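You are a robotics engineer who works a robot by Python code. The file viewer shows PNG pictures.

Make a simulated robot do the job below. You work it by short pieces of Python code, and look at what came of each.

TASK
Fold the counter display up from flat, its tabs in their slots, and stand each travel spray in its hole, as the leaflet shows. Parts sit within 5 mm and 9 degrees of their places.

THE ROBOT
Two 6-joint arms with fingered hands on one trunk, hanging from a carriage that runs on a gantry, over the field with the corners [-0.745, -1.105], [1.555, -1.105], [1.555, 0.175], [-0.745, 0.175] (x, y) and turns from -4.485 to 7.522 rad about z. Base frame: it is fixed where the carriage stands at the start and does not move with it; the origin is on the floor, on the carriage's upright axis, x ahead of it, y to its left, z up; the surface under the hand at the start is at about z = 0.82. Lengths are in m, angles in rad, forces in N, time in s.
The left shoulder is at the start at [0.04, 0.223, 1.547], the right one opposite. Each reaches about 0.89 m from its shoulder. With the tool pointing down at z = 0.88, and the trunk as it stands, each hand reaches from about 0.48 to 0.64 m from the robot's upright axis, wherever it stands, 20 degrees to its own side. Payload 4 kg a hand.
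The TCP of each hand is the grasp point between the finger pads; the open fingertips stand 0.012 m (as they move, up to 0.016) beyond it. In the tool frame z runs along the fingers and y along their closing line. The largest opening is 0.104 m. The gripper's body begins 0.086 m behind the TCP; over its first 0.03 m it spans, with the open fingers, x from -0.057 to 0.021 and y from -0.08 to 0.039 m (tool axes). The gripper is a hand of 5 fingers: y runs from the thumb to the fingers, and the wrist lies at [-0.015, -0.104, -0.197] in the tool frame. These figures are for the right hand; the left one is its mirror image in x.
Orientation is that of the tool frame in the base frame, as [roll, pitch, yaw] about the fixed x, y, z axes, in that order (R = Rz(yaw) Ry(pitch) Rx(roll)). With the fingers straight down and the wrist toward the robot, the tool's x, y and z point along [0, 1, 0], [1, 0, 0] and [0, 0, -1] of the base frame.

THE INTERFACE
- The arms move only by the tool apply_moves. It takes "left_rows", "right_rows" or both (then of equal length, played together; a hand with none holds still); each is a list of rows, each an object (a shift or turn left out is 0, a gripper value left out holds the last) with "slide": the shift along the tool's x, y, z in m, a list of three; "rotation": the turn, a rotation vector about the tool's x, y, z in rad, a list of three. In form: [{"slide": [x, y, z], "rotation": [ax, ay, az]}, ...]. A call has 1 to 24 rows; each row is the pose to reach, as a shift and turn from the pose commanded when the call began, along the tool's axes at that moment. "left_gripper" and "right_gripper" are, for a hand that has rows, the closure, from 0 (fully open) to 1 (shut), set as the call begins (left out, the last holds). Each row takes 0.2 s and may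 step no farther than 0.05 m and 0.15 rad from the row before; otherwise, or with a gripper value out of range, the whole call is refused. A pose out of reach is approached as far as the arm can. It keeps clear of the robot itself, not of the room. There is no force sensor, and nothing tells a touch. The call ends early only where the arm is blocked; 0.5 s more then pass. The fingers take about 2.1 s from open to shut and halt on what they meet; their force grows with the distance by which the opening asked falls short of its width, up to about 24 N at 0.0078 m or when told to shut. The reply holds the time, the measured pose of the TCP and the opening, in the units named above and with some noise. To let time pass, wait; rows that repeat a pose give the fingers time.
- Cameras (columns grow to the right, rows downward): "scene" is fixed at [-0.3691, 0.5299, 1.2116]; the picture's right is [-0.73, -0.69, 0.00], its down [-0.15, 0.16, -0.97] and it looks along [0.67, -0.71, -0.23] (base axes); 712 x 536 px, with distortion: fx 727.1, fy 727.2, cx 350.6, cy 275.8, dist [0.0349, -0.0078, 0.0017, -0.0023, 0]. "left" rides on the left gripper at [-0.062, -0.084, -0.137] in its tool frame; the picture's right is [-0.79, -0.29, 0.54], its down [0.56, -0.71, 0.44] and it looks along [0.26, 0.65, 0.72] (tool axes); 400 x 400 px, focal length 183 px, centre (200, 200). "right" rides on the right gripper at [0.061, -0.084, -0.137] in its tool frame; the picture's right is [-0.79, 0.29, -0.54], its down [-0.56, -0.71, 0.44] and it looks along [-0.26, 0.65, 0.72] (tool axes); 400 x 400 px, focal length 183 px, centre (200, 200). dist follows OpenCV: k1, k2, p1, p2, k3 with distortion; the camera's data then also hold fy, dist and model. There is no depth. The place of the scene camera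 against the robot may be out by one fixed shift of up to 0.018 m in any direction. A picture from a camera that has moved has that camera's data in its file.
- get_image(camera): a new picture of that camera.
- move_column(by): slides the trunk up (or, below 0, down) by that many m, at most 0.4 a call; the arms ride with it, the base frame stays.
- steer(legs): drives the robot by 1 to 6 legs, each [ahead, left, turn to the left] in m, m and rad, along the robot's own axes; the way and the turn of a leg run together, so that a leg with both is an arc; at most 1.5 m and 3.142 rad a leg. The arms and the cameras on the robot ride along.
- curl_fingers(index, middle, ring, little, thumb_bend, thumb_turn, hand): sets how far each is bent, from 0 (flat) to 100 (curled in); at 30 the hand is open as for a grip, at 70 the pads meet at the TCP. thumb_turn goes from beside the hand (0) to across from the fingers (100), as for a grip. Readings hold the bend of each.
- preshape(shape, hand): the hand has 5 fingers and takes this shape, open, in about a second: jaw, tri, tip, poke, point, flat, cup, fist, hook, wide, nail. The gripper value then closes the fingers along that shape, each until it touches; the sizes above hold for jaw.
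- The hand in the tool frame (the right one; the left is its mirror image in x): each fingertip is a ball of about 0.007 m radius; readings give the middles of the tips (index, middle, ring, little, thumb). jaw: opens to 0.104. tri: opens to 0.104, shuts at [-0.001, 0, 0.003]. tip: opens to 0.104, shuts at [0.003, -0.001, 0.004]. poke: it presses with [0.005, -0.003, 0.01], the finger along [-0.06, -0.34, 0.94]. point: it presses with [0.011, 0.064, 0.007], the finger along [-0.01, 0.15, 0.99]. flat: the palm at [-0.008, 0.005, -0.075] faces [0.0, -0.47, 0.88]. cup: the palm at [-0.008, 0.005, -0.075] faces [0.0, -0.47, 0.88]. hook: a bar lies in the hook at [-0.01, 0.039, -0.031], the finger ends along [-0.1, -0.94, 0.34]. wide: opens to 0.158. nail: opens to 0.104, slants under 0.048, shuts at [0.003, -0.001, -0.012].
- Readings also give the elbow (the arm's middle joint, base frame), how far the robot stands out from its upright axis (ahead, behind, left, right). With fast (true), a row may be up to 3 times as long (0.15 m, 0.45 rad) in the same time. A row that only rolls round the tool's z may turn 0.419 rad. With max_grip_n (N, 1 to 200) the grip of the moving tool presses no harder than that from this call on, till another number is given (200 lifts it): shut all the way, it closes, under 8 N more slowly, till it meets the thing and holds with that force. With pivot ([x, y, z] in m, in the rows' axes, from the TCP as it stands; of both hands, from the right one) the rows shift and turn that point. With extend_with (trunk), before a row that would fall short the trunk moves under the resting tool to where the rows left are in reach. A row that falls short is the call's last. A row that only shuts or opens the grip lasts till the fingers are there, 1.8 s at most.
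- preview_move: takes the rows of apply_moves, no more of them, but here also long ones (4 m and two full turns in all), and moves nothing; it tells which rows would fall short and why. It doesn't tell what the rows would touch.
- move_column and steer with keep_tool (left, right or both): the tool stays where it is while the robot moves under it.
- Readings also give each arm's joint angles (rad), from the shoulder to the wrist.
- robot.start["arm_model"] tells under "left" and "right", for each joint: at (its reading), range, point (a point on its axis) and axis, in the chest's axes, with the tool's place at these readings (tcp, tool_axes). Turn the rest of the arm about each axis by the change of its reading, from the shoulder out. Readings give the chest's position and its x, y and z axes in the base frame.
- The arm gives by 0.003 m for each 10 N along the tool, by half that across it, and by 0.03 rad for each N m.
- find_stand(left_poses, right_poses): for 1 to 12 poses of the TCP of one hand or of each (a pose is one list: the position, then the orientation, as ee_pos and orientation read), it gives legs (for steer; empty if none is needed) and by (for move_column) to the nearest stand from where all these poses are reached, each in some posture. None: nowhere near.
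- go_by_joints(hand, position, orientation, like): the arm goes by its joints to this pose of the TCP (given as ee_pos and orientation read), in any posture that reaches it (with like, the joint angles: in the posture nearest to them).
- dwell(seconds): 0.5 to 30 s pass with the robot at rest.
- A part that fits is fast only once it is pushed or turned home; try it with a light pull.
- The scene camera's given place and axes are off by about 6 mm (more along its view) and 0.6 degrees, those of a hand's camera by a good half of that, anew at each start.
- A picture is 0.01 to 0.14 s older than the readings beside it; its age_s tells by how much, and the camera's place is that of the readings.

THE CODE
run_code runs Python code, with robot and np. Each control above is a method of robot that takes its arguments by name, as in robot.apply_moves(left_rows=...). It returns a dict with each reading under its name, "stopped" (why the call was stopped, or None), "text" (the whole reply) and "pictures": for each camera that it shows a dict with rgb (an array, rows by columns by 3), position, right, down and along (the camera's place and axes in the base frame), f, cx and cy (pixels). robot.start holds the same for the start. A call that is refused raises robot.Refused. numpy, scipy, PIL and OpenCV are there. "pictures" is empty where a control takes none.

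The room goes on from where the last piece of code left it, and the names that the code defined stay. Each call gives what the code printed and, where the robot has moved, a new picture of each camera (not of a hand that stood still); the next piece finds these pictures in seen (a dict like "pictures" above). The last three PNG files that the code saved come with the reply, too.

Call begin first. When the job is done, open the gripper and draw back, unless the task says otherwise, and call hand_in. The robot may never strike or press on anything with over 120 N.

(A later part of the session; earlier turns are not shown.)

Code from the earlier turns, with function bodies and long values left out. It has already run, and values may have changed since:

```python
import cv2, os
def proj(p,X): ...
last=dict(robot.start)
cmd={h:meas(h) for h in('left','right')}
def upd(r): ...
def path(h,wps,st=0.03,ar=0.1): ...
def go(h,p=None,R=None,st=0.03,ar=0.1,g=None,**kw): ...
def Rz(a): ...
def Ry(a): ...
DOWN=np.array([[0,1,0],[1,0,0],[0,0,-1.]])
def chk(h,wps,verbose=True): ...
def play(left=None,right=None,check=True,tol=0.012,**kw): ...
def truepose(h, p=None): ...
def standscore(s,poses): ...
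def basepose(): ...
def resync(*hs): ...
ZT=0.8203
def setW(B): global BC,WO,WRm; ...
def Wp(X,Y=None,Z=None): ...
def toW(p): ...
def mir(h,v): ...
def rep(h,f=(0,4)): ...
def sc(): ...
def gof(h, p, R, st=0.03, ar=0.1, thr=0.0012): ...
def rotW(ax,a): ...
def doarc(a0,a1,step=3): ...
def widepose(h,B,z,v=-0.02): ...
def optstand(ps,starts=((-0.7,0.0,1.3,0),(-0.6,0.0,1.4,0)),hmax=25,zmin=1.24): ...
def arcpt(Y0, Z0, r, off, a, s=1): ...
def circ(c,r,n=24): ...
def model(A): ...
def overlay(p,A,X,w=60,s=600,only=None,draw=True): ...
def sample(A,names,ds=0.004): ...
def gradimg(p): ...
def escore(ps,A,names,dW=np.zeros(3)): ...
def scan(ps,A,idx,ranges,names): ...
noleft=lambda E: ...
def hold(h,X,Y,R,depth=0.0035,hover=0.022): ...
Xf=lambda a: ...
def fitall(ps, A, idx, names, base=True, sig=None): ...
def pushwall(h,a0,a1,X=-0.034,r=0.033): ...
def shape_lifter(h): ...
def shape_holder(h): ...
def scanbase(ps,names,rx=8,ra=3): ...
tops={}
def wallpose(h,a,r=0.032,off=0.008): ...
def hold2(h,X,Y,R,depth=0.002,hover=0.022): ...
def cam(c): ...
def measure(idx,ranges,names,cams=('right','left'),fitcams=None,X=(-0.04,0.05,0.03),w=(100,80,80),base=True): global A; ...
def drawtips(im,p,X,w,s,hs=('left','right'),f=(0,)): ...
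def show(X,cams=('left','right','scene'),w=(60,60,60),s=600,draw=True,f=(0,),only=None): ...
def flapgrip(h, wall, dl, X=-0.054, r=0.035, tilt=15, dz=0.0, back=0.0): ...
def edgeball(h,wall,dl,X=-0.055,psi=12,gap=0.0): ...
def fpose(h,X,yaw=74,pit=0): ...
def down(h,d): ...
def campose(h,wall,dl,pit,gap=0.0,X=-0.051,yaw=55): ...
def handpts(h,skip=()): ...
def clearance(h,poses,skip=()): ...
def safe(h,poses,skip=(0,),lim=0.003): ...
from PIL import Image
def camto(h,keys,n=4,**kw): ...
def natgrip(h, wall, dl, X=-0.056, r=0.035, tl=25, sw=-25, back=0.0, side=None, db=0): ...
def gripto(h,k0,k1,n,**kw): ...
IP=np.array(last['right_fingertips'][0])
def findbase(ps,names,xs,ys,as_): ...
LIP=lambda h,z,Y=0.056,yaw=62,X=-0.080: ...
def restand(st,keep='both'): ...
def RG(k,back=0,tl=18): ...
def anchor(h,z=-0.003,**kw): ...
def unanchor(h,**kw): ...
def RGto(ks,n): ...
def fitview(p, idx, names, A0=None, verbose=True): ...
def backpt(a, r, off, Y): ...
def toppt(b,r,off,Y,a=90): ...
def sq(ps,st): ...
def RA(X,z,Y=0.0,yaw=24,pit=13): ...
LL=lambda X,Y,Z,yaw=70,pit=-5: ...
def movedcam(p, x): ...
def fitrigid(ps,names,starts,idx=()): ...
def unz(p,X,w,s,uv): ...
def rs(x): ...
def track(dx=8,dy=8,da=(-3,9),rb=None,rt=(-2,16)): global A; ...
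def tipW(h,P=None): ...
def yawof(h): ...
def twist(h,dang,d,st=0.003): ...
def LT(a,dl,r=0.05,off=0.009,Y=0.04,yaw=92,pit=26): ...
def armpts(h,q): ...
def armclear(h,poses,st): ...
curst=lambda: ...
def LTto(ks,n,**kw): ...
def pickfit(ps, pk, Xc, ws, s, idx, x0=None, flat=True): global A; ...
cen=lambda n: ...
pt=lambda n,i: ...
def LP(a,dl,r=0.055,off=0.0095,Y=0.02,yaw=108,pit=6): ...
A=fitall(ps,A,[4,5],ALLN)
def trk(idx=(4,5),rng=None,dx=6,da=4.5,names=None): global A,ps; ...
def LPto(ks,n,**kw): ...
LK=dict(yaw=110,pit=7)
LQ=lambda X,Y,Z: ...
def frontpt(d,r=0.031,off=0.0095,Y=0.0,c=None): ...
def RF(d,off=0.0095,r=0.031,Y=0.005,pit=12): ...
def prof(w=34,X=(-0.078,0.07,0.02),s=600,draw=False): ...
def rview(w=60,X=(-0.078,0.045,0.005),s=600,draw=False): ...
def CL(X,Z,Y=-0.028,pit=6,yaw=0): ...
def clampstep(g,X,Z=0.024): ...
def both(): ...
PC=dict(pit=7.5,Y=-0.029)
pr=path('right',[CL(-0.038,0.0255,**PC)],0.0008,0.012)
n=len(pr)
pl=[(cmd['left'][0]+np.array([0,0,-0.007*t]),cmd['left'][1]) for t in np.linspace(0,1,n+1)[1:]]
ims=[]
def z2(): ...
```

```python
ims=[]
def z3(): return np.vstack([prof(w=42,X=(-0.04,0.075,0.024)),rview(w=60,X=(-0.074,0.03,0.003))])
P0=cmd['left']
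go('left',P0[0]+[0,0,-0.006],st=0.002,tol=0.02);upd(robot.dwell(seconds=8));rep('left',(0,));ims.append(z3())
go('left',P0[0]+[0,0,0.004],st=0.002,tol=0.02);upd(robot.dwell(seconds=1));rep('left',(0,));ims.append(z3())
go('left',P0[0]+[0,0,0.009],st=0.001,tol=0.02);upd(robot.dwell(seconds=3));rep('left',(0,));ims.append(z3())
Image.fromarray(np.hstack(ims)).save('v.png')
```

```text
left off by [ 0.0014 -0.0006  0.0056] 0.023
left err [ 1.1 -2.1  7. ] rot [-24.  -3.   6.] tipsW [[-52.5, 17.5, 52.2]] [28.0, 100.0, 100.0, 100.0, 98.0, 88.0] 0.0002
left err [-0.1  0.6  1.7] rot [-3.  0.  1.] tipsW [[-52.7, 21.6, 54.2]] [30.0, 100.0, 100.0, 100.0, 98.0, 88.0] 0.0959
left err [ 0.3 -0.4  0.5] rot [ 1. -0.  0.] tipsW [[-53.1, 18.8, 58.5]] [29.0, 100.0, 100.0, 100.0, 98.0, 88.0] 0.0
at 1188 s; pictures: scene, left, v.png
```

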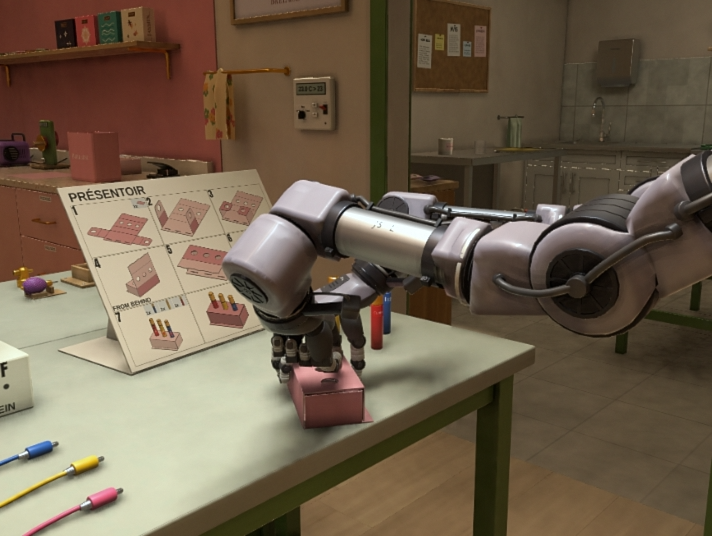

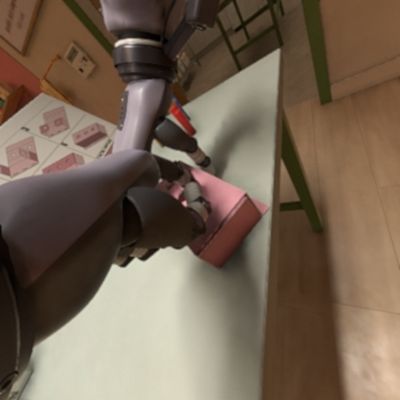

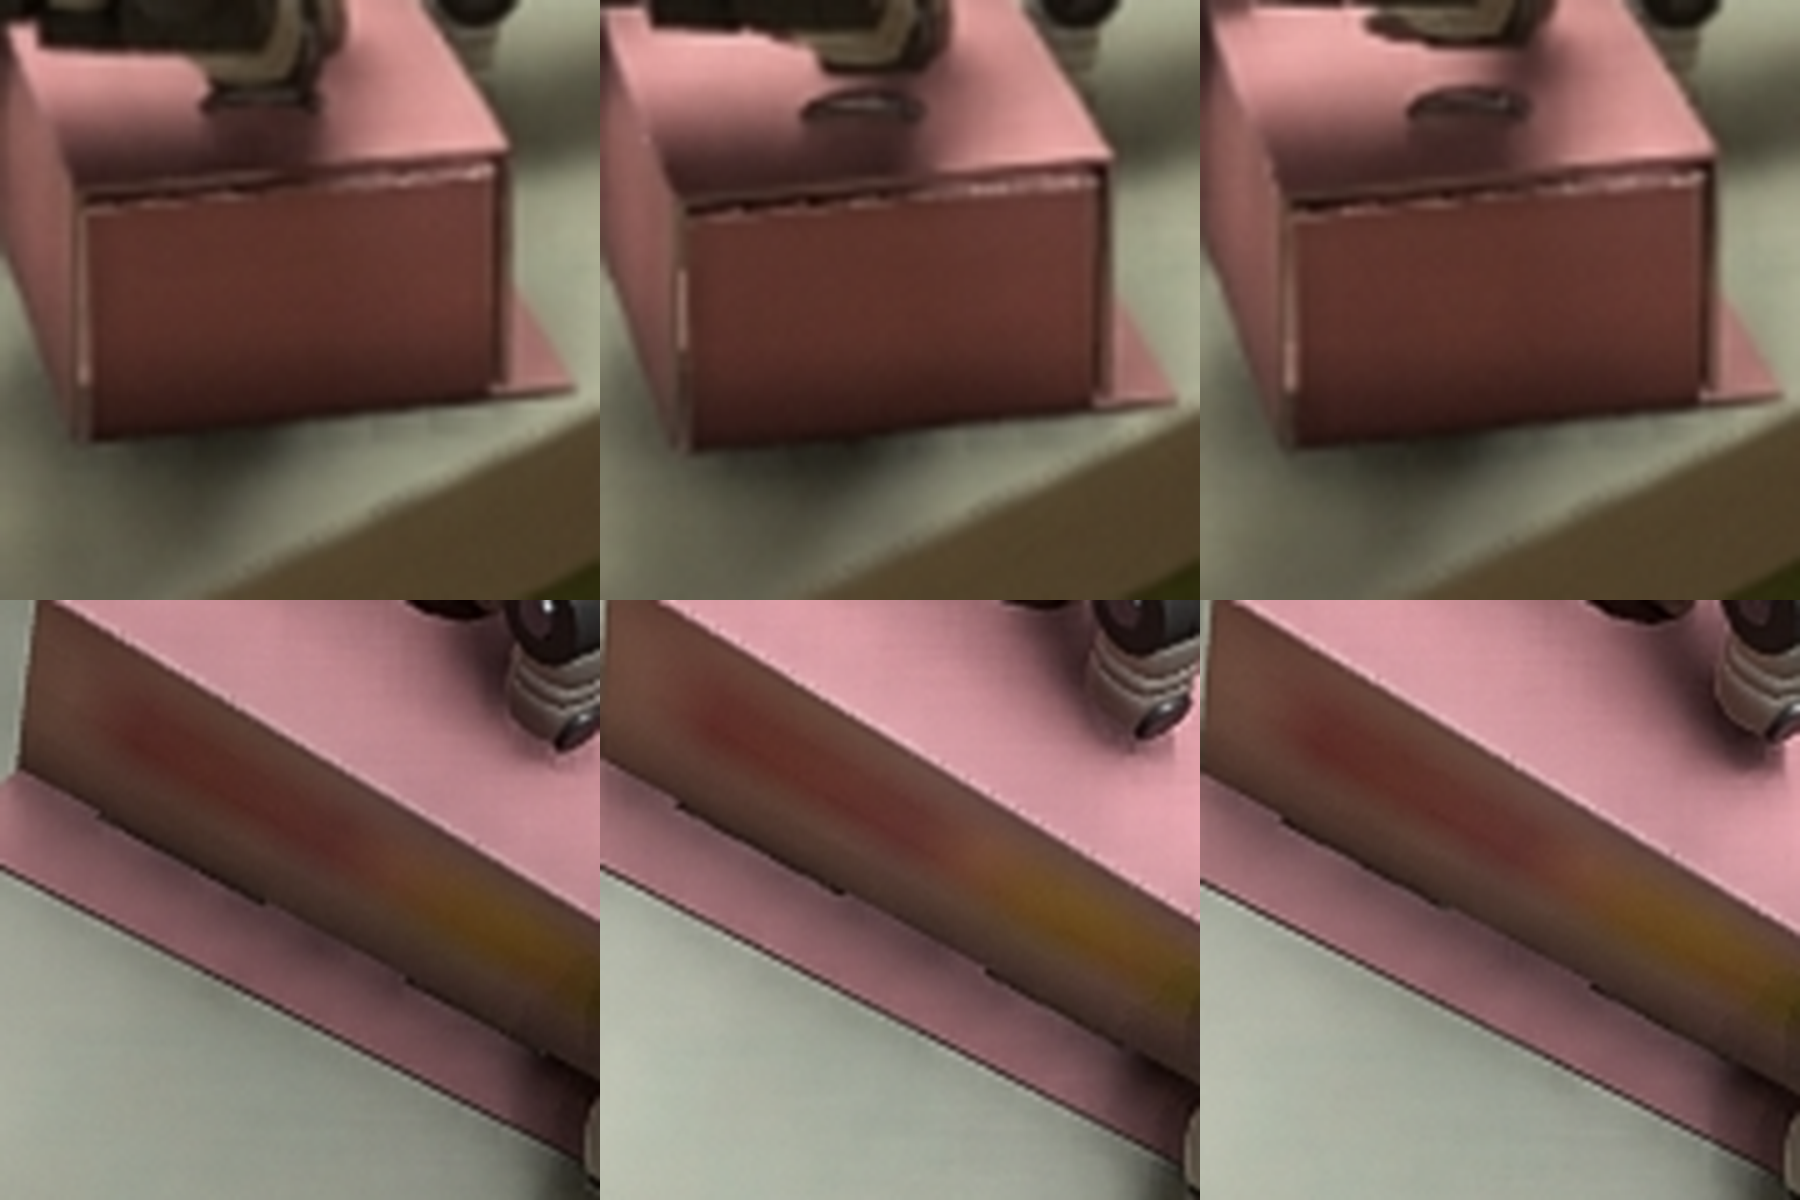

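```python
play(right=[cmd['right']]*4,right_gripper=0.3);upd(robot.dwell(seconds=3));im1=z3()
go('left',cmd['left'][0]+np.array([-0.01,0.04,0.05]),st=0.015)
go('right',cmd['right'][0]+[0,0,0.06],st=0.012)
go('right',cmd['right'][0]+WRm@np.array([-0.05,-0.03,0.02]));resync()
upd(robot.dwell(seconds=10))
A[4:]=[90,90,90]
trk(idx=(4,5,6),dx=4,da=3)
Image.fromarray(np.hstack([im1,z3()])).save('a.png')
Image.fromarray(show((-0.04,0.0,0.03),w=(100,100,80))).save('v.png')
```

```text
[[0.151, -2.0, 2.0, 1.5], [0.151, -4.0, 0.0, 0.0], [0.148, -4.0, 2.0, 1.5]]
score 0.166 A [87.  91.  88.  91.  92.  89.6 89.1] dW [-0.4 -0.6 -0.5] B [ 0.2956 -0.0803] -33.9
tips L [-24.2  48.6 107.3] R [-25.8 -49.2 115.1]
at 1208 s; pictures: scene, right, left, a.png, v.png
```

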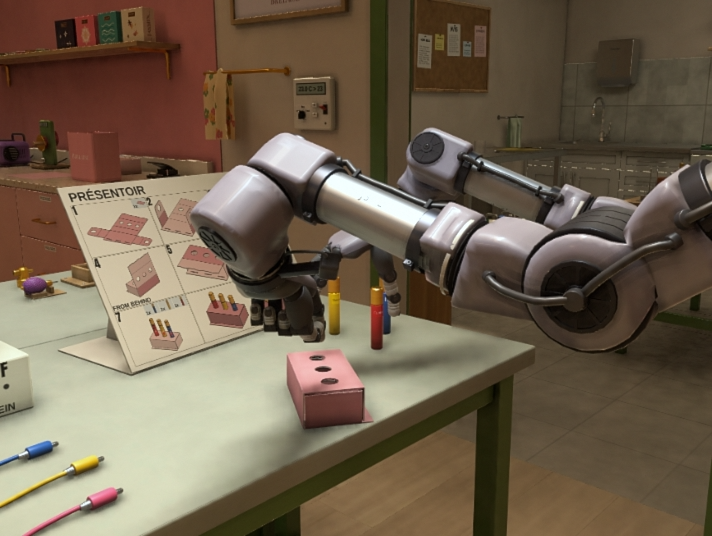

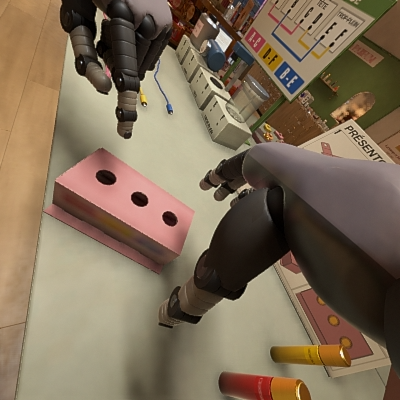

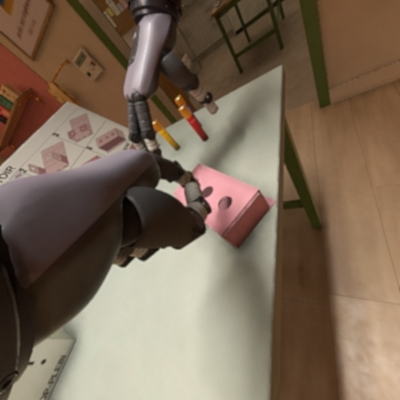

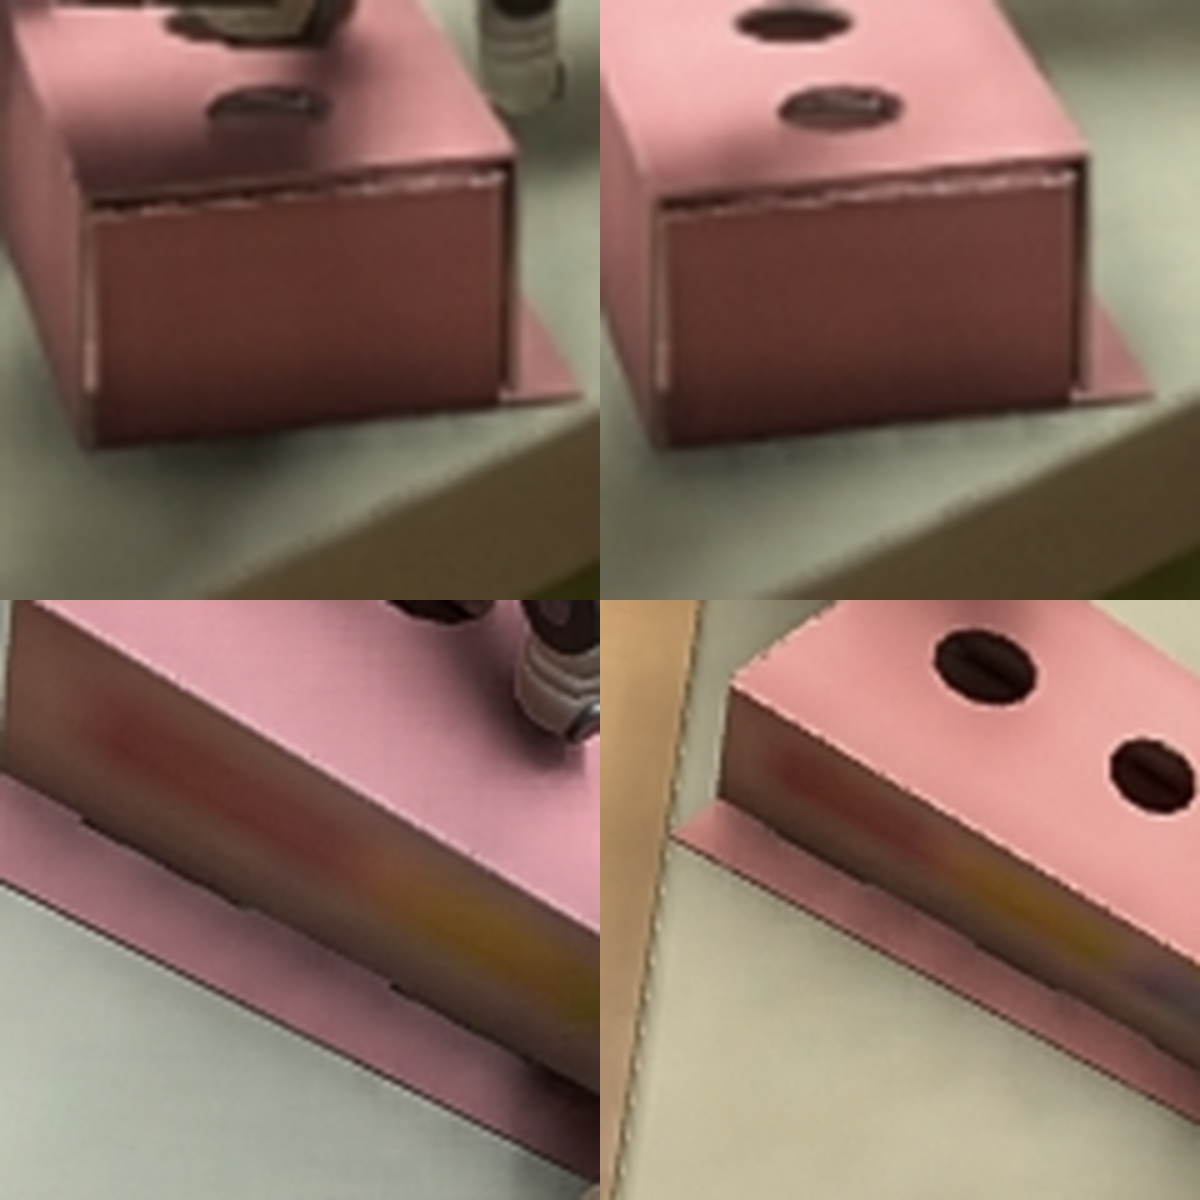

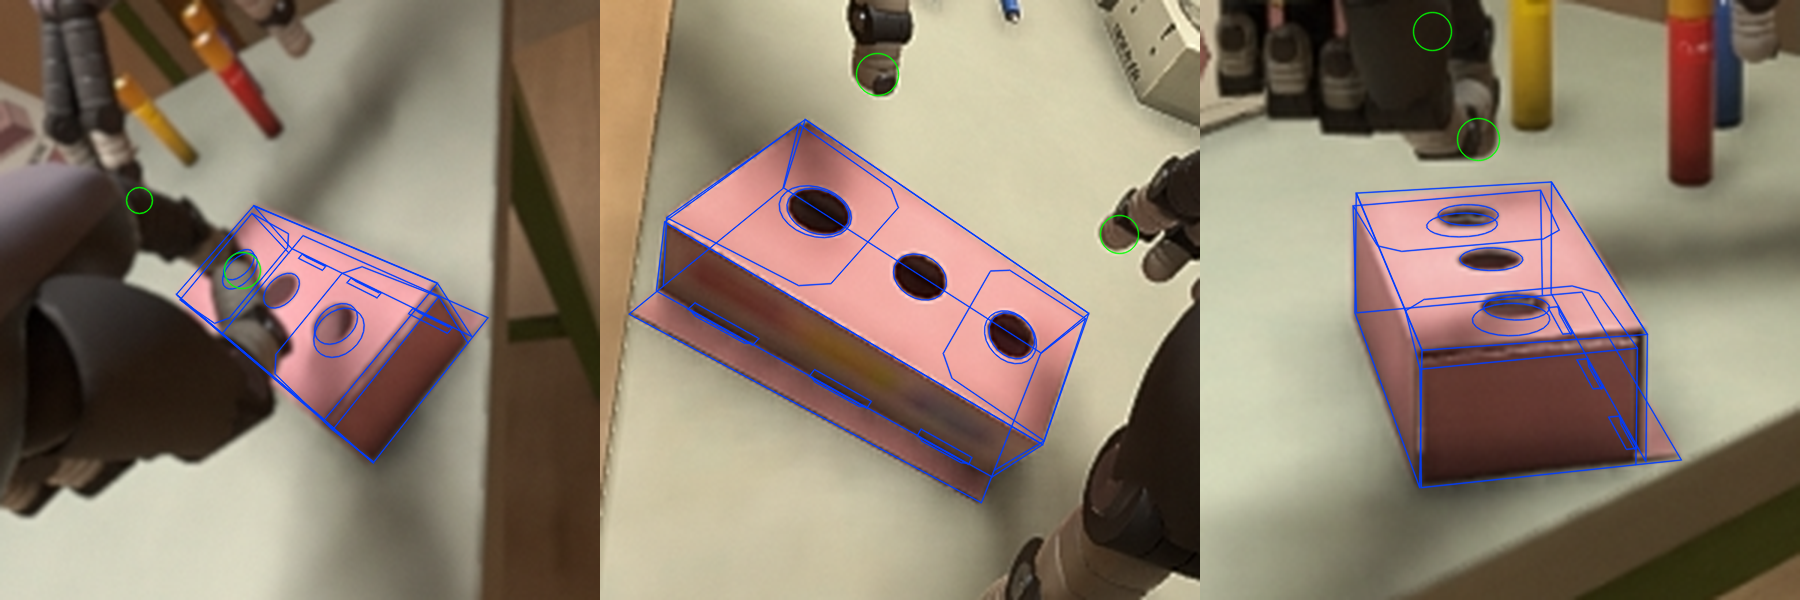

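```python
go('right',cmd['right'][0]+np.array([-0.03,-0.04,0.03]))
LK['yaw']=115
w=[LQ(-0.05,0.022,0.065),LQ(-0.05,0.022,0.048)];w.append((w[1][0]+np.array([0.038,0,0]),w[1][1]))
if chk('left',w):
    gof('left',*w[0],st=0.015);go('left',*LQ(-0.05,0.022,0.054),st=0.003);go('left',*w[1],st=0.002);rep('left',(0,))
    go('left',*w[2],st=0.004);upd(robot.dwell(seconds=0.5))
    go('left',w[2][0]+[0,0,0.008],st=0.002);go('left',w[2][0]+[-0.01,0.05,0.05],st=0.015)
    setW([BC[0]+0.036,BC[1],BC[2],BC[3]])
trk(idx=(4,5,6),dx=6,da=6)
Image.fromarray(show((-0.04,0.0,0.03),w=(100,100,80))).save('v.png')
```

```text
left FAIL at [ 0.266  -0.0501  0.8597] min margin -0.05 [ 1.07 -0.19  0.    0.36  0.63 -1.13 -1.28]
[[0.154, 0.0, 0.0, 0.0], [0.154, 0.0, -2.0, 0.0], [0.153, -2.0, -2.0, -1.5]]
score 0.170 A [87.  91.  88.  91.  91.6 89.8 89.4] dW [ 0.3 -0.8  0.3] B [ 0.2965 -0.0804] -33.6
tips L [-24.1  49.5 107.4] R [-77.  -46.  146.9]
at 1208 s; pictures: scene, right, v.png
```

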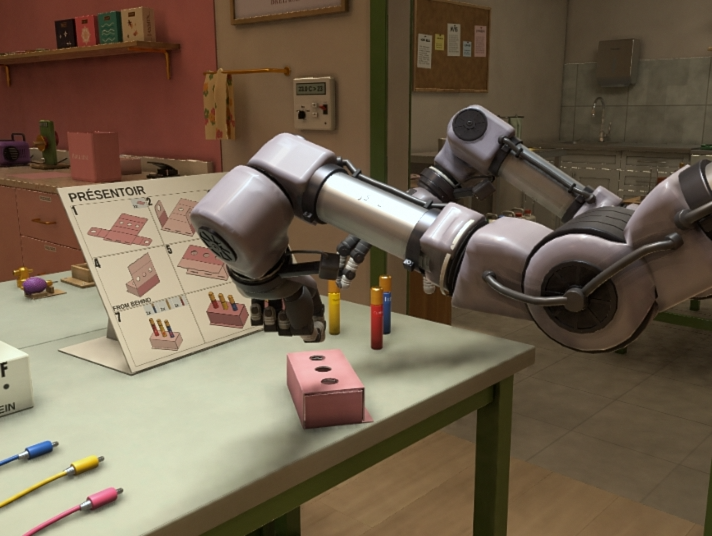

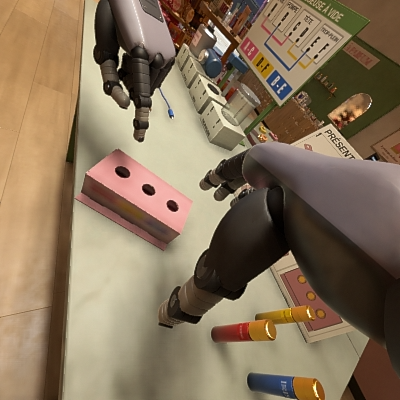

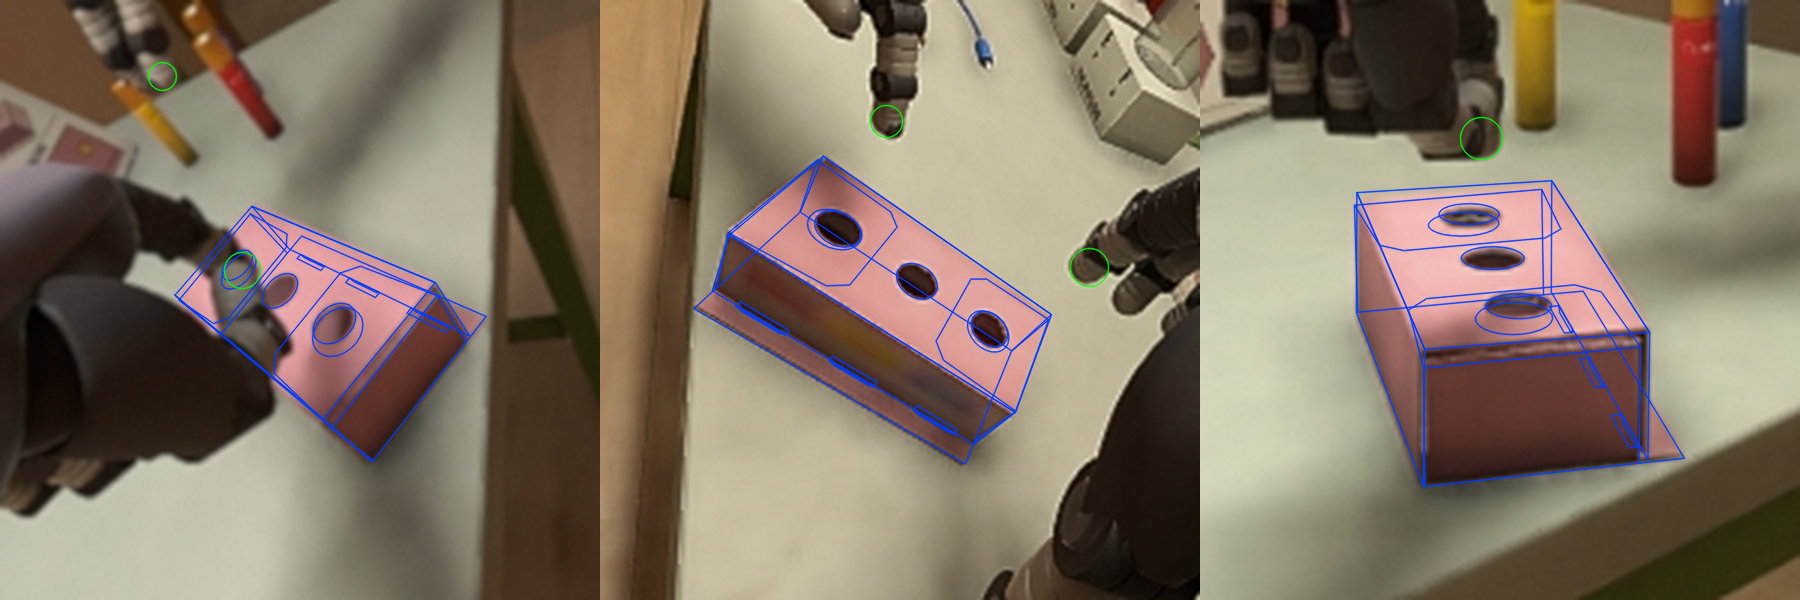

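```python
print({k:np.round(v[0],4) for k,v in tops.items()})
def TP(p,yaw): return (np.array(p,float)-Rz(yaw)@DOWN@np.array([-0.001,0,0.003]),Rz(yaw)@DOWN)
d=np.array([0.038,0,0])
holes=[Wp(-0.0352,y,0.077)+d for y in(0.045,0,-0.045)]
psr=[TP([*tops[k][0][:2],ZT+z],25) for k in tops for z in(0.075,0.2)]+[TP(h+[0,0,z],45) for h in holes for z in(0,0.1)]
st=optstand({'right':psr,'left':[w[1],w[2]]},starts=((-0.45,0.42,1.35,-50),(-0.42,0.45,1.42,-58)),hmax=80,zmin=1.25)
st2=optstand({'right':psr},starts=((-0.42,0.42,1.4,-56),),hmax=80,zmin=1.25)
```

```text
{'red': array([ 0.3704, -0.3257,  0.9148]), 'yel': array([ 0.478 , -0.3358,  0.913 ]), 'blue': array([ 0.4161, -0.3971,  0.911 ])}
margin -0.04 W [-0.479  0.463  1.293 -0.356] stand [-0.354 -0.223  1.293 20.792]
margin 0.38 W [-0.596  0.422  1.277 -0.073] stand [-0.385 -0.343  1.277 49.085]
at 1208 s; pictures: none, as the robot has not moved
```

```python
go('right',cmd['right'][0]+np.array([0.02,-0.05,0.02]))
x0,y0,h0=basepose();s1=(x0+0.045,y0+0.02,1.293,np.degrees(h0)-2)
print(standscore(s1,{'left':w+[cmd['left']]}),standscore(s1,{'right':[cmd['right']]}))
restand(s1)
trk(idx=(4,5,6),dx=4,da=3)
w=[LQ(-0.05,0.022,0.065),LQ(-0.05,0.022,0.048)];w.append((w[1][0]+np.array([0.038,0,0]),w[1][1]))
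if chk('left',w):
    gof('left',*w[0],st=0.015);go('left',*LQ(-0.05,0.022,0.054),st=0.003);go('left',*w[1],st=0.002);rep('left',(0,))
    go('left',*w[2],st=0.004);upd(robot.dwell(seconds=0.5))
    go('left',w[2][0]+[0,0,0.008],st=0.002);go('left',w[2][0]+[-0.02,0.06,0.06],st=0.015)
    setW([BC[0]+0.036,BC[1],BC[2],BC[3]])
trk(idx=(4,5,6),dx=6,da=6)
Image.fromarray(show((-0.04,0.0,0.03),w=(100,100,80))).save('v.png')
```

```text
0.048203025068842636 0.30558634462476364
None [-0.354 -0.207  0.197]
[[0.157, -2.0, 0.0, -1.5], [0.154, -2.0, 2.0, 0.0], [0.154, -2.0, 0.0, 0.0]]
score 0.170 A [87.  91.  88.  91.  91.3 90.6 89.1] dW [1.6 1.5 1.6] B [ 0.2951 -0.08  ] -33.5
tips L [-23.4  49.  108.4] R [-108.   -92.7  163.6]
left ok min margin 0.04 [ 0.74 -0.21  0.    0.98  0.53 -1.37 -1.12]
left err [ 1.3 -0.6  2.6] rot [-8.  0.  1.] tipsW [[-49.3, 19.8, 50.6]] [28.0, 100.0, 100.0, 100.0, 98.0, 88.0] 0.0
left off by [-0.0001  0.0016  0.004 ] 0.01
[[0.155, 0.0, 4.0, 1.5], [0.15, 0.0, 6.0, 1.5], [0.15, 0.0, 4.0, 0.0]]
score 0.164 A [87.  91.  88.  91.  91.5 89.9 89.3] dW [1.4 1.1 0.1] B [ 0.3275 -0.076 ] -31.9
tips L [ -8.2  64.8 108.6] R [-131.3  -64.3  163.5]
at 1221 s; pictures: scene, right, left, v.png
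```

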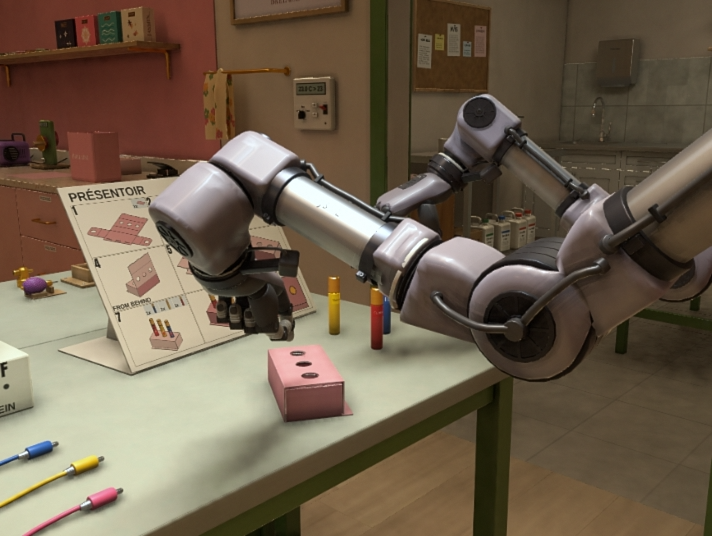

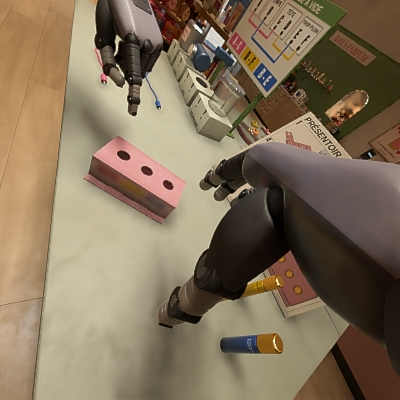

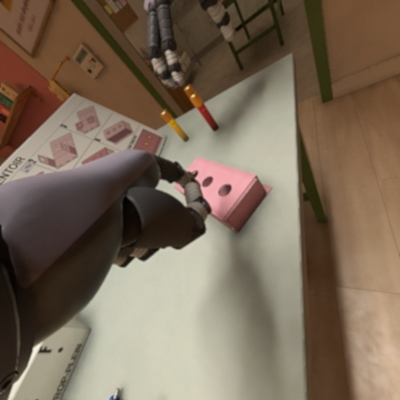

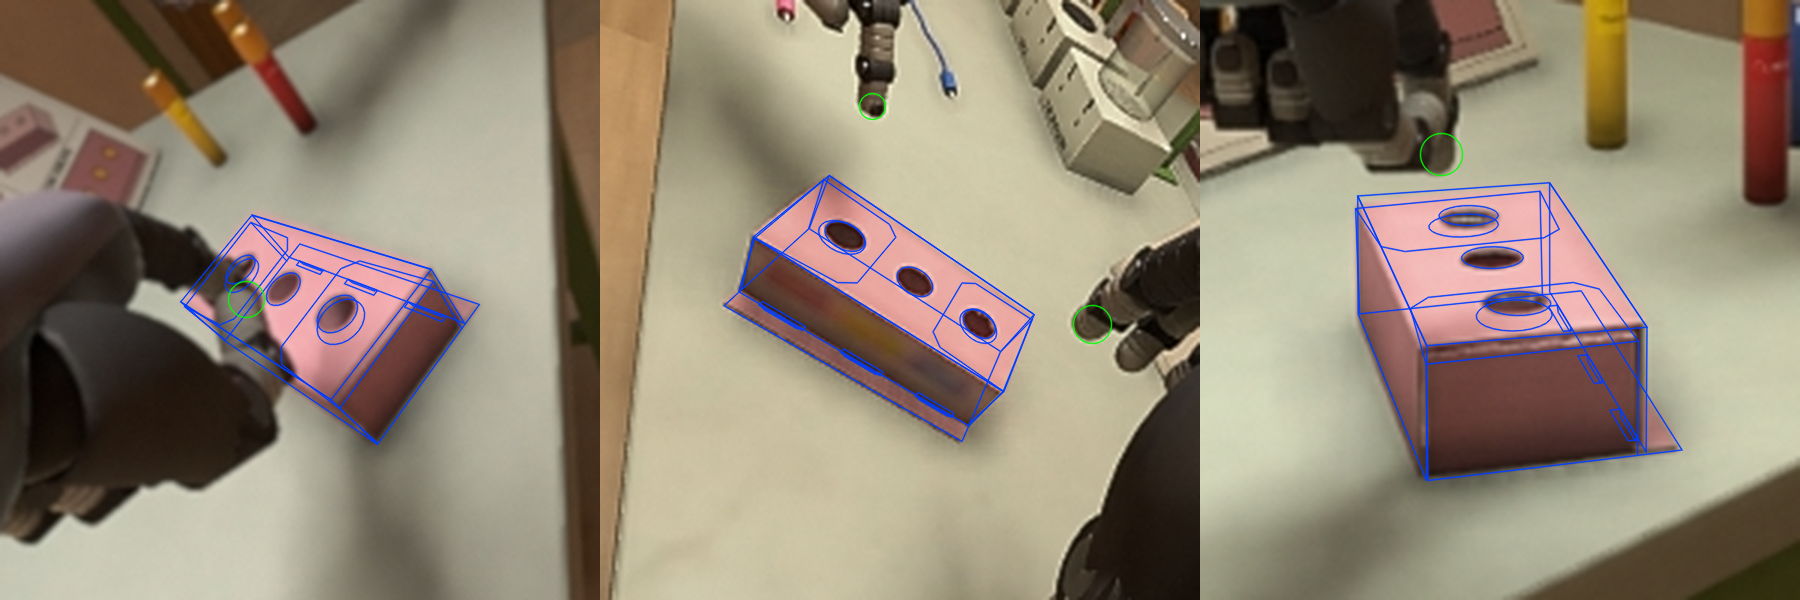

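```python
holes=[Wp(-0.0352,y,0.077) for y in(0.045,0,-0.045)]
psr=[TP([*tops[k][0][:2],ZT+z],25) for k in tops for z in(0.075,0.19)]+[TP(h+[0,0,z],50) for h in holes for z in(0,0.07)]
def OBS(x,y,z,yaw,pit=5):
    R=Rz(yaw)@Ry(-pit)@DOWN;return np.array([x,y,z])-R@mir('left',IP),R
for o in((0.20,0.03,0.94,-45),(0.15,0.05,0.94,-40),(0.12,0.02,0.95,-35)):
    st=optstand({'right':psr,'left':[OBS(*o)]},starts=((-0.55,0.42,1.3,-25),),hmax=80,zmin=1.25)
```

```text
margin 0.11 W [-0.584  0.47   1.282 -0.244] stand [-0.38  -0.323  1.282 33.698]
margin 0.15 W [-0.63   0.429  1.264 -0.176] stand [-0.369 -0.384  1.264 40.516]
margin 0.15 W [-0.665  0.391  1.351 -0.139] stand [-0.356 -0.434  1.351 44.189]
at 1221 s; pictures: none, as the robot has not moved
```

```python
st=(-0.369,-0.384,1.275,40.5);PO=OBS(0.15,0.05,0.945,-40)
print(standscore(st,{'right':psr}),standscore(st,{'left':[PO]}),armclear('right',psr,st),armclear('left',[PO],st))
PRp=TP([0.27,-0.26,ZT+0.19],40)
for s in(curst(),(-0.36,-0.30,1.285,26),st): print(np.round(s,2),[round(standscore(s,{h:[P]}),2) for h,P in(('left',cmd['left']),('left',PO),('right',cmd['right']),('right',PRp))])
```

```text
0.14643576261697094 0.13576884651429358 (np.float64(0.148), 'fore1', 0, array([ 0.095, -0.456,  1.007])) (np.float64(0.235), 'wrist2', 0, array([0.055, 0.165, 1.085]))
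[-0.35 -0.21  1.29 11.28] [np.float64(0.19), np.float64(0.32), np.float64(0.31), np.float64(0.14)]
[-0.36 -0.3   1.28 26.  ] [np.float64(-1.01), np.float64(0.27), np.float64(0.42), np.float64(0.24)]
[-0.37 -0.38  1.27 40.5 ] [np.float64(-1.11), np.float64(0.14), np.float64(0.54), np.float64(0.23)]
at 1221 s; pictures: none, as the robot has not moved
```

```python
play(left=path('left',[PO]),right=path('right',[PRp]))
restand(st)
upd(robot.preshape(shape='tri',hand='right'))
for i in range(2): upd(robot.curl_fingers(hand='left',index=20,thumb_bend=30,thumb_turn=98))
play(right=[cmd['right']]*3,right_gripper=0.6,max_grip_n=10);print(last['right_grip_width'],last['right_fingertips'])
trk(idx=(4,5,6),dx=6,da=3)
def drawspray(im,p,Xc,w,s,c,col=(0,255,0),z0=0,z1=0.093,r=0.00925):
    u0=proj(p,Xc)[0].astype(int)-w;k=s/(2*w);th=np.linspace(0,2*np.pi,33)
    for z in(z0,z1):
        q=(proj(p,np.c_[c[0]+r*np.cos(th),c[1]+r*np.sin(th),np.full(33,ZT+z)])-u0)*k
        cv2.polylines(im,[np.round(q*8).astype(np.int32)],False,col,1,cv2.LINE_AA,3)
    return im
def sprayview(keys,cams=('left','right','scene'),w=(50,90,60),s=600):
    Xc=np.mean([tops[k][0] for k in keys],0)-[0,0,0.045];ims=[]
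    for c,ww in zip(cams,w):
        p=cam(c);im=overlay(p,A,toW(Xc),ww,s,draw=False)
        for k in keys: drawspray(im,p,Xc,ww,s,tops[k][0])
        ims.append(im)
    return np.hstack(ims)
Image.fromarray(sprayview(list(tops))).save('v.png')
```

```text
None [-0.367 -0.384  0.71 ]
None [-0.3655, -0.3852, 1.2763]
0.0418 [[0.0084, 0.0285, 0.0043], [-0.0099, 0.0276, 0.004], [-0.0263, -0.0071, -0.0563], [-0.042, -0.0105, -0.0625], [0.0005, -0.0289, 0.0032]]
[[0.157, -2.0, 0.0, -1.5], [0.156, 0.0, 0.0, 0.0], [0.155, -2.0, -2.0, -1.5]]
score 0.163 A [87.  91.  88.  91.  92.4 90.2 87. ] dW [2.3 0.  0.7] B [ 0.3277 -0.0757] -32.7
tips L [  8.8 213.8 126.2] R [-153.1  -50.4  187.6]
at 1235 s; pictures: scene, right, left, v.png
```

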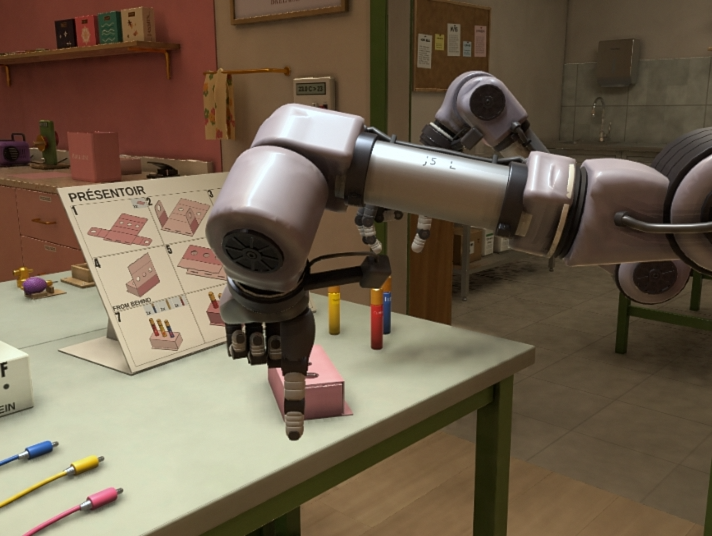

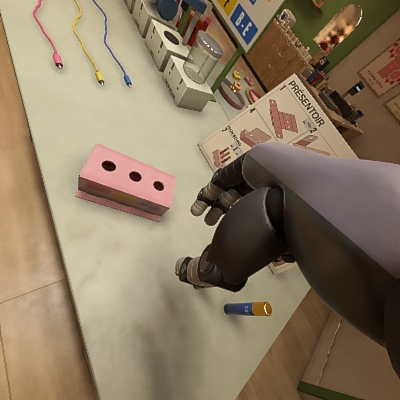

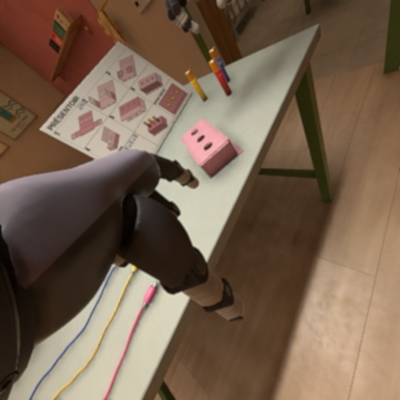

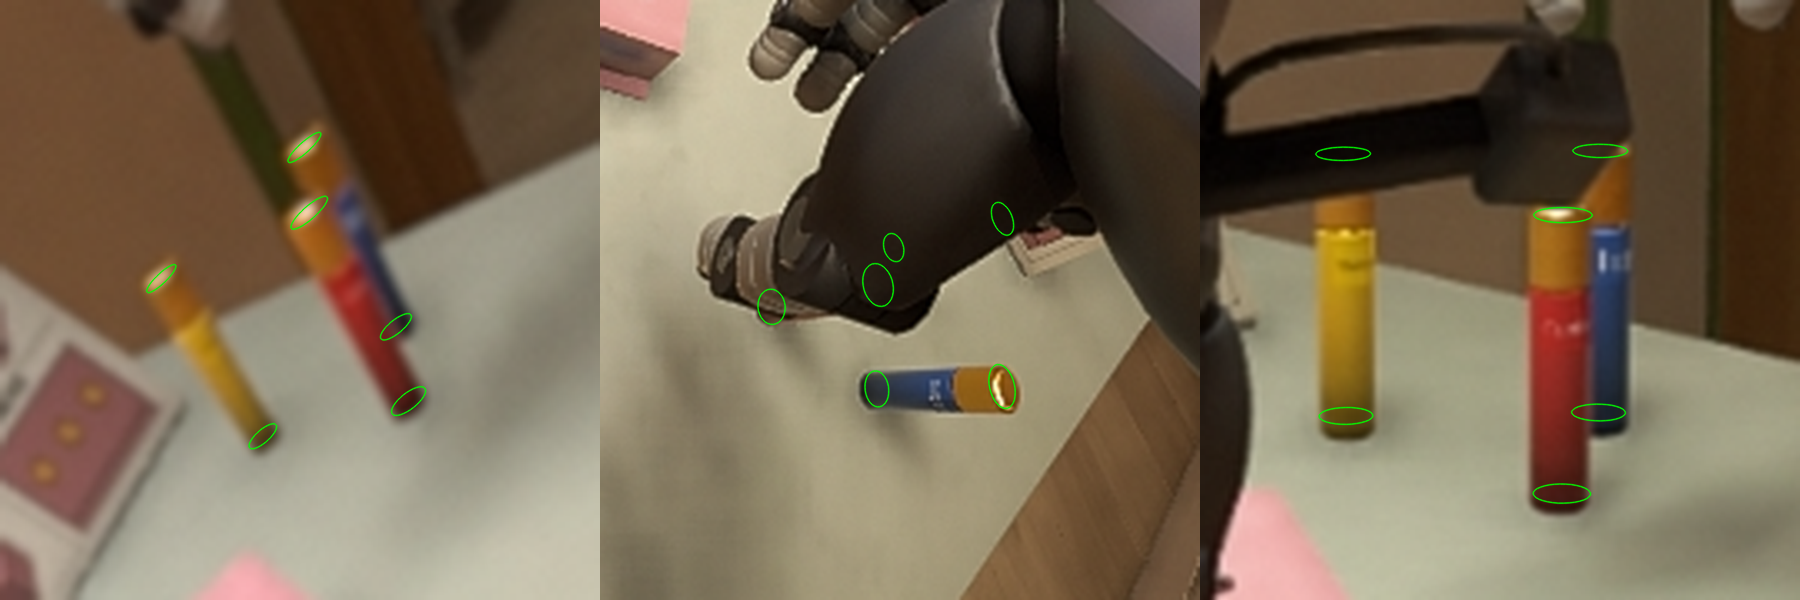

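```python
PK=OBS(0.03,0.09,0.72,-25,0)
wl=[OBS(0.05,0.08,0.93,-30),PK]
print(clearance('left',path('left',wl)))
if chk('left',wl): play(left=path('left',wl))
def rect(p,c,z0,z1,hw=0.022,res=0.00025):
    # the picture laid on the upright plane through c that faces the camera
    v=np.array(c[:2])-np.array(p['position'][:2]);v/=np.linalg.norm(v);n=np.array([v[1],-v[0],0.])
    us=np.arange(-hw,hw+1e-9,res);zs=np.arange(z1,z0-1e-9,-res)
    X=np.array([c[0],c[1],0.])+us[None,:,None]*n+(ZT+zs)[:,None,None]*np.array([0,0,1.])
    uv=proj(p,X.reshape(-1,3)).reshape(len(zs),len(us),2).astype(np.float32)
    return cv2.remap(p['rgb'],uv[...,0]-PXO,uv[...,1]-PXO,cv2.INTER_CUBIC),us,zs,n
PXO=0.5
views=[]
c=tops['red'][0]
for yaw,off in((25,(-0.01,-0.055)),(65,(0.03,-0.05))):
    P=TP([c[0]+off[0],c[1]+off[1],ZT+0.135],yaw)
    if chk('right',[P]):
        go('right',*P);upd(robot.dwell(seconds=0.5));views.append(cam('right'))
views.append(cam('scene'))
Image.fromarray(np.hstack([rect(p,c,-0.015,0.11)[0] for p in views])).resize((1062,1002)).save('v.png')
Image.fromarray(np.hstack([p['rgb'] for p in views[:-1]])).save('a.png')
```

```text
(0.1279, 'tip0', 0)
left ok min margin 0.17 [ 0.62 -0.01  0.    0.85  0.61 -1.23 -1.28]
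left off by [-0.0016  0.0047  0.0005] 0.005
right ok min margin 0.28 [ 0.35  0.57  0.    1.76  0.39 -1.47  0.34]
right ok min margin 0.57 [ 0.57  0.67  0.    1.41  0.94 -1.44 -0.49]
at 1243 s; pictures: scene, right, left, v.png, a.png
```

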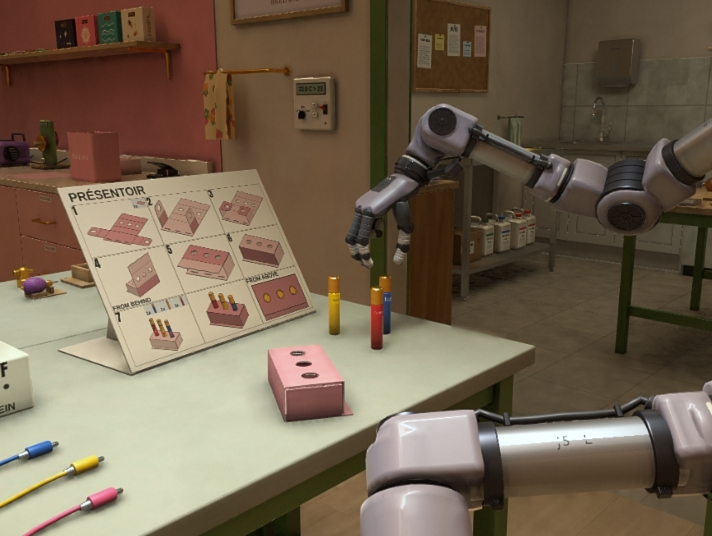

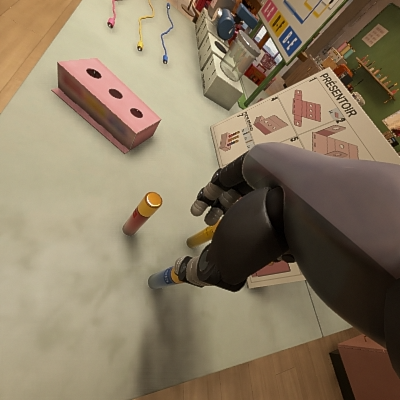

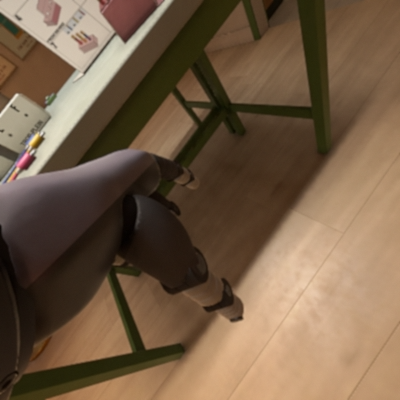

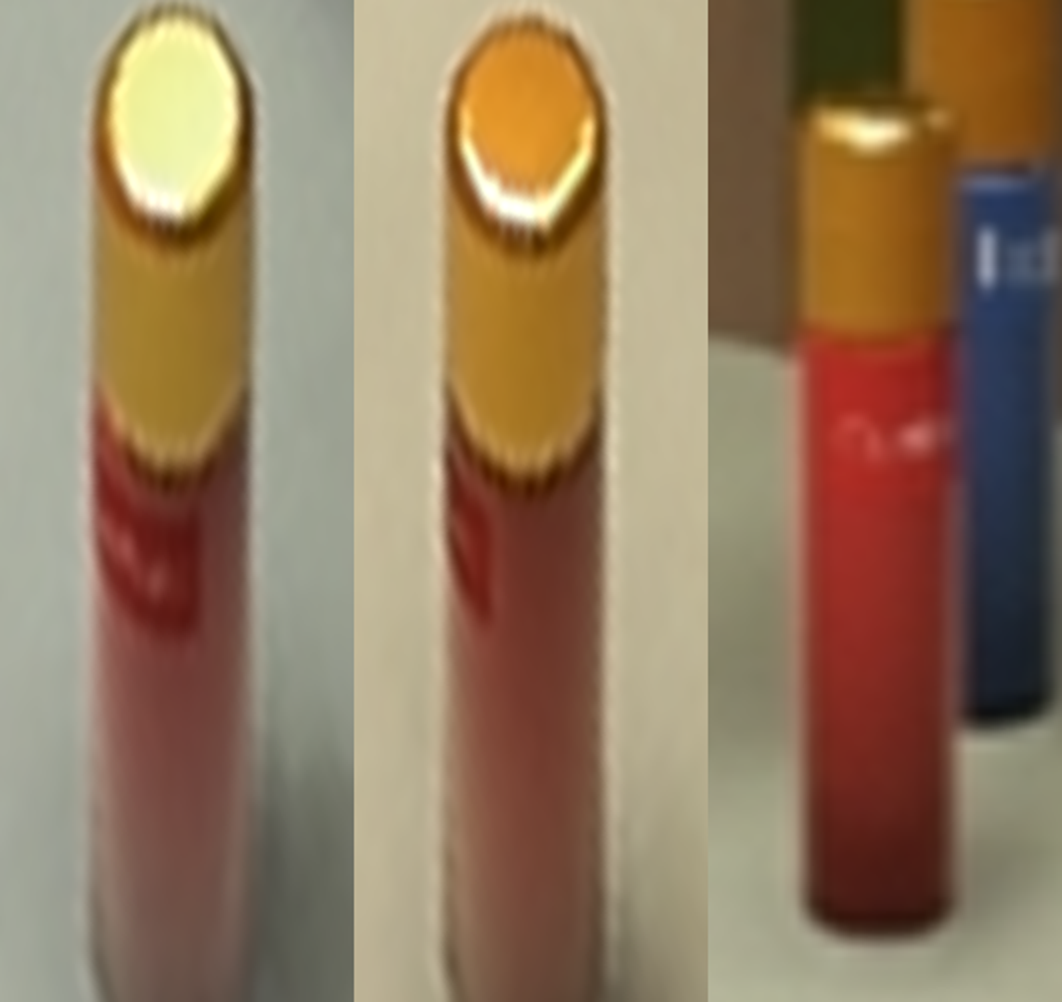

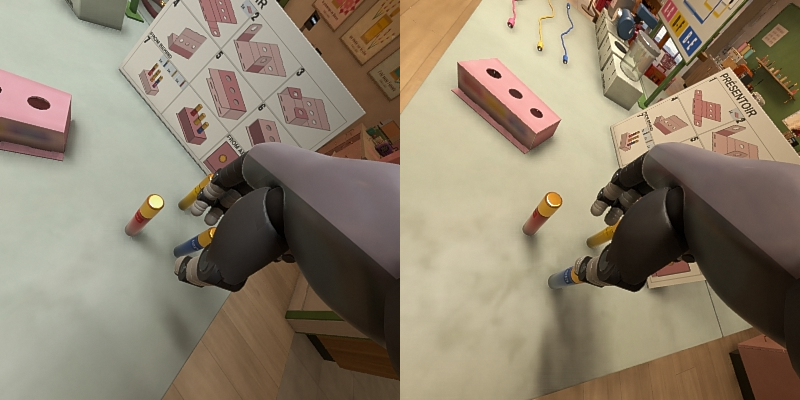

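```python
from PIL import Image
ps_=cam('scene');pr_=cam('right')
Image.fromarray(ps_['rgb']).save('a.png')
Image.fromarray(cv2.resize(pr_['rgb'],(800,800),interpolation=cv2.INTER_CUBIC)).save('b.png')
print(last['right_fingertips'],last['right_bend'],last['right_grip_width'])
print(truepose('right'))
```

```text
[[0.0084, 0.0285, 0.0043], [-0.0099, 0.0276, 0.004], [-0.0263, -0.0071, -0.0563], [-0.042, -0.0105, -0.0625], [0.0005, -0.0289, 0.0032]] [54.0, 54.0, 95.0, 96.0, 54.0, 100.0] 0.0418
(array([ 0.3987, -0.376 ,  0.9557]), array([[-0.9077,  0.4196,  0.0011],
       [ 0.4196,  0.9077,  0.0021],
       [-0.0002,  0.0024, -1.    ]]))
at 1243 s; pictures: a.png, b.png
```

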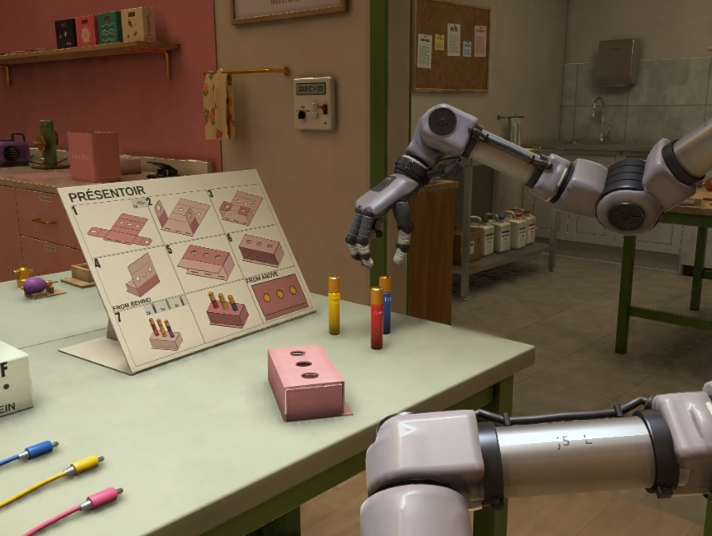

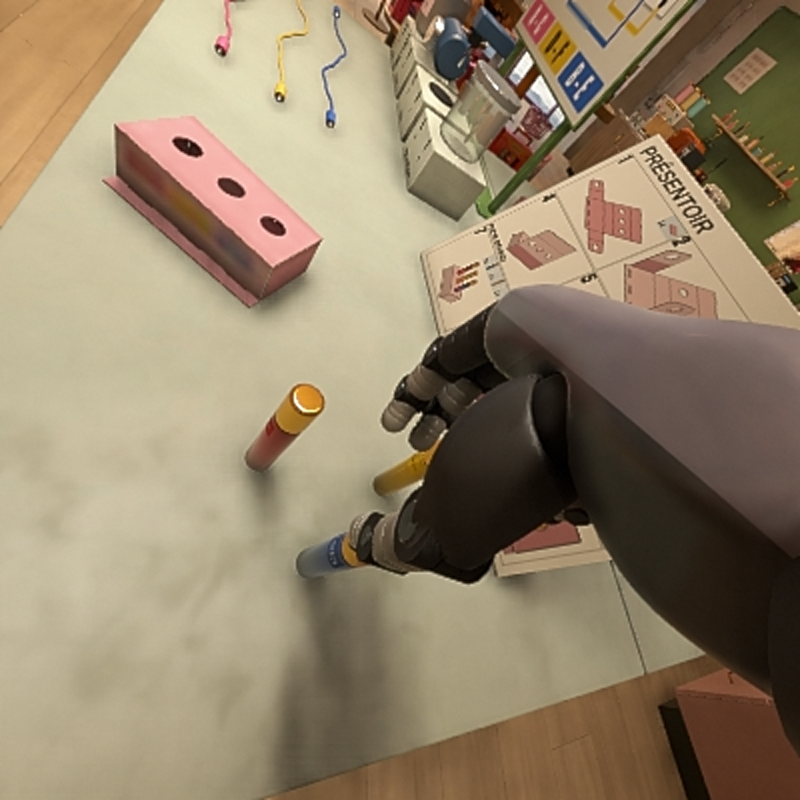

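```python
ims=[]
for p in (ps_,pr_):
    for k in ('red','yel','blue'):
        im,us,zs,n=rect(p,tops[k][0],-0.005,0.105,hw=0.02,res=0.0002)
        ims.append(im)
Image.fromarray(np.hstack(ims)).save('a.png')
Image.fromarray(cv2.resize(ps_['rgb'][255:375,105:320],None,fx=6,fy=6,interpolation=cv2.INTER_CUBIC)).save('b.png')
```

```text
at 1243 s; pictures: a.png, b.png
```

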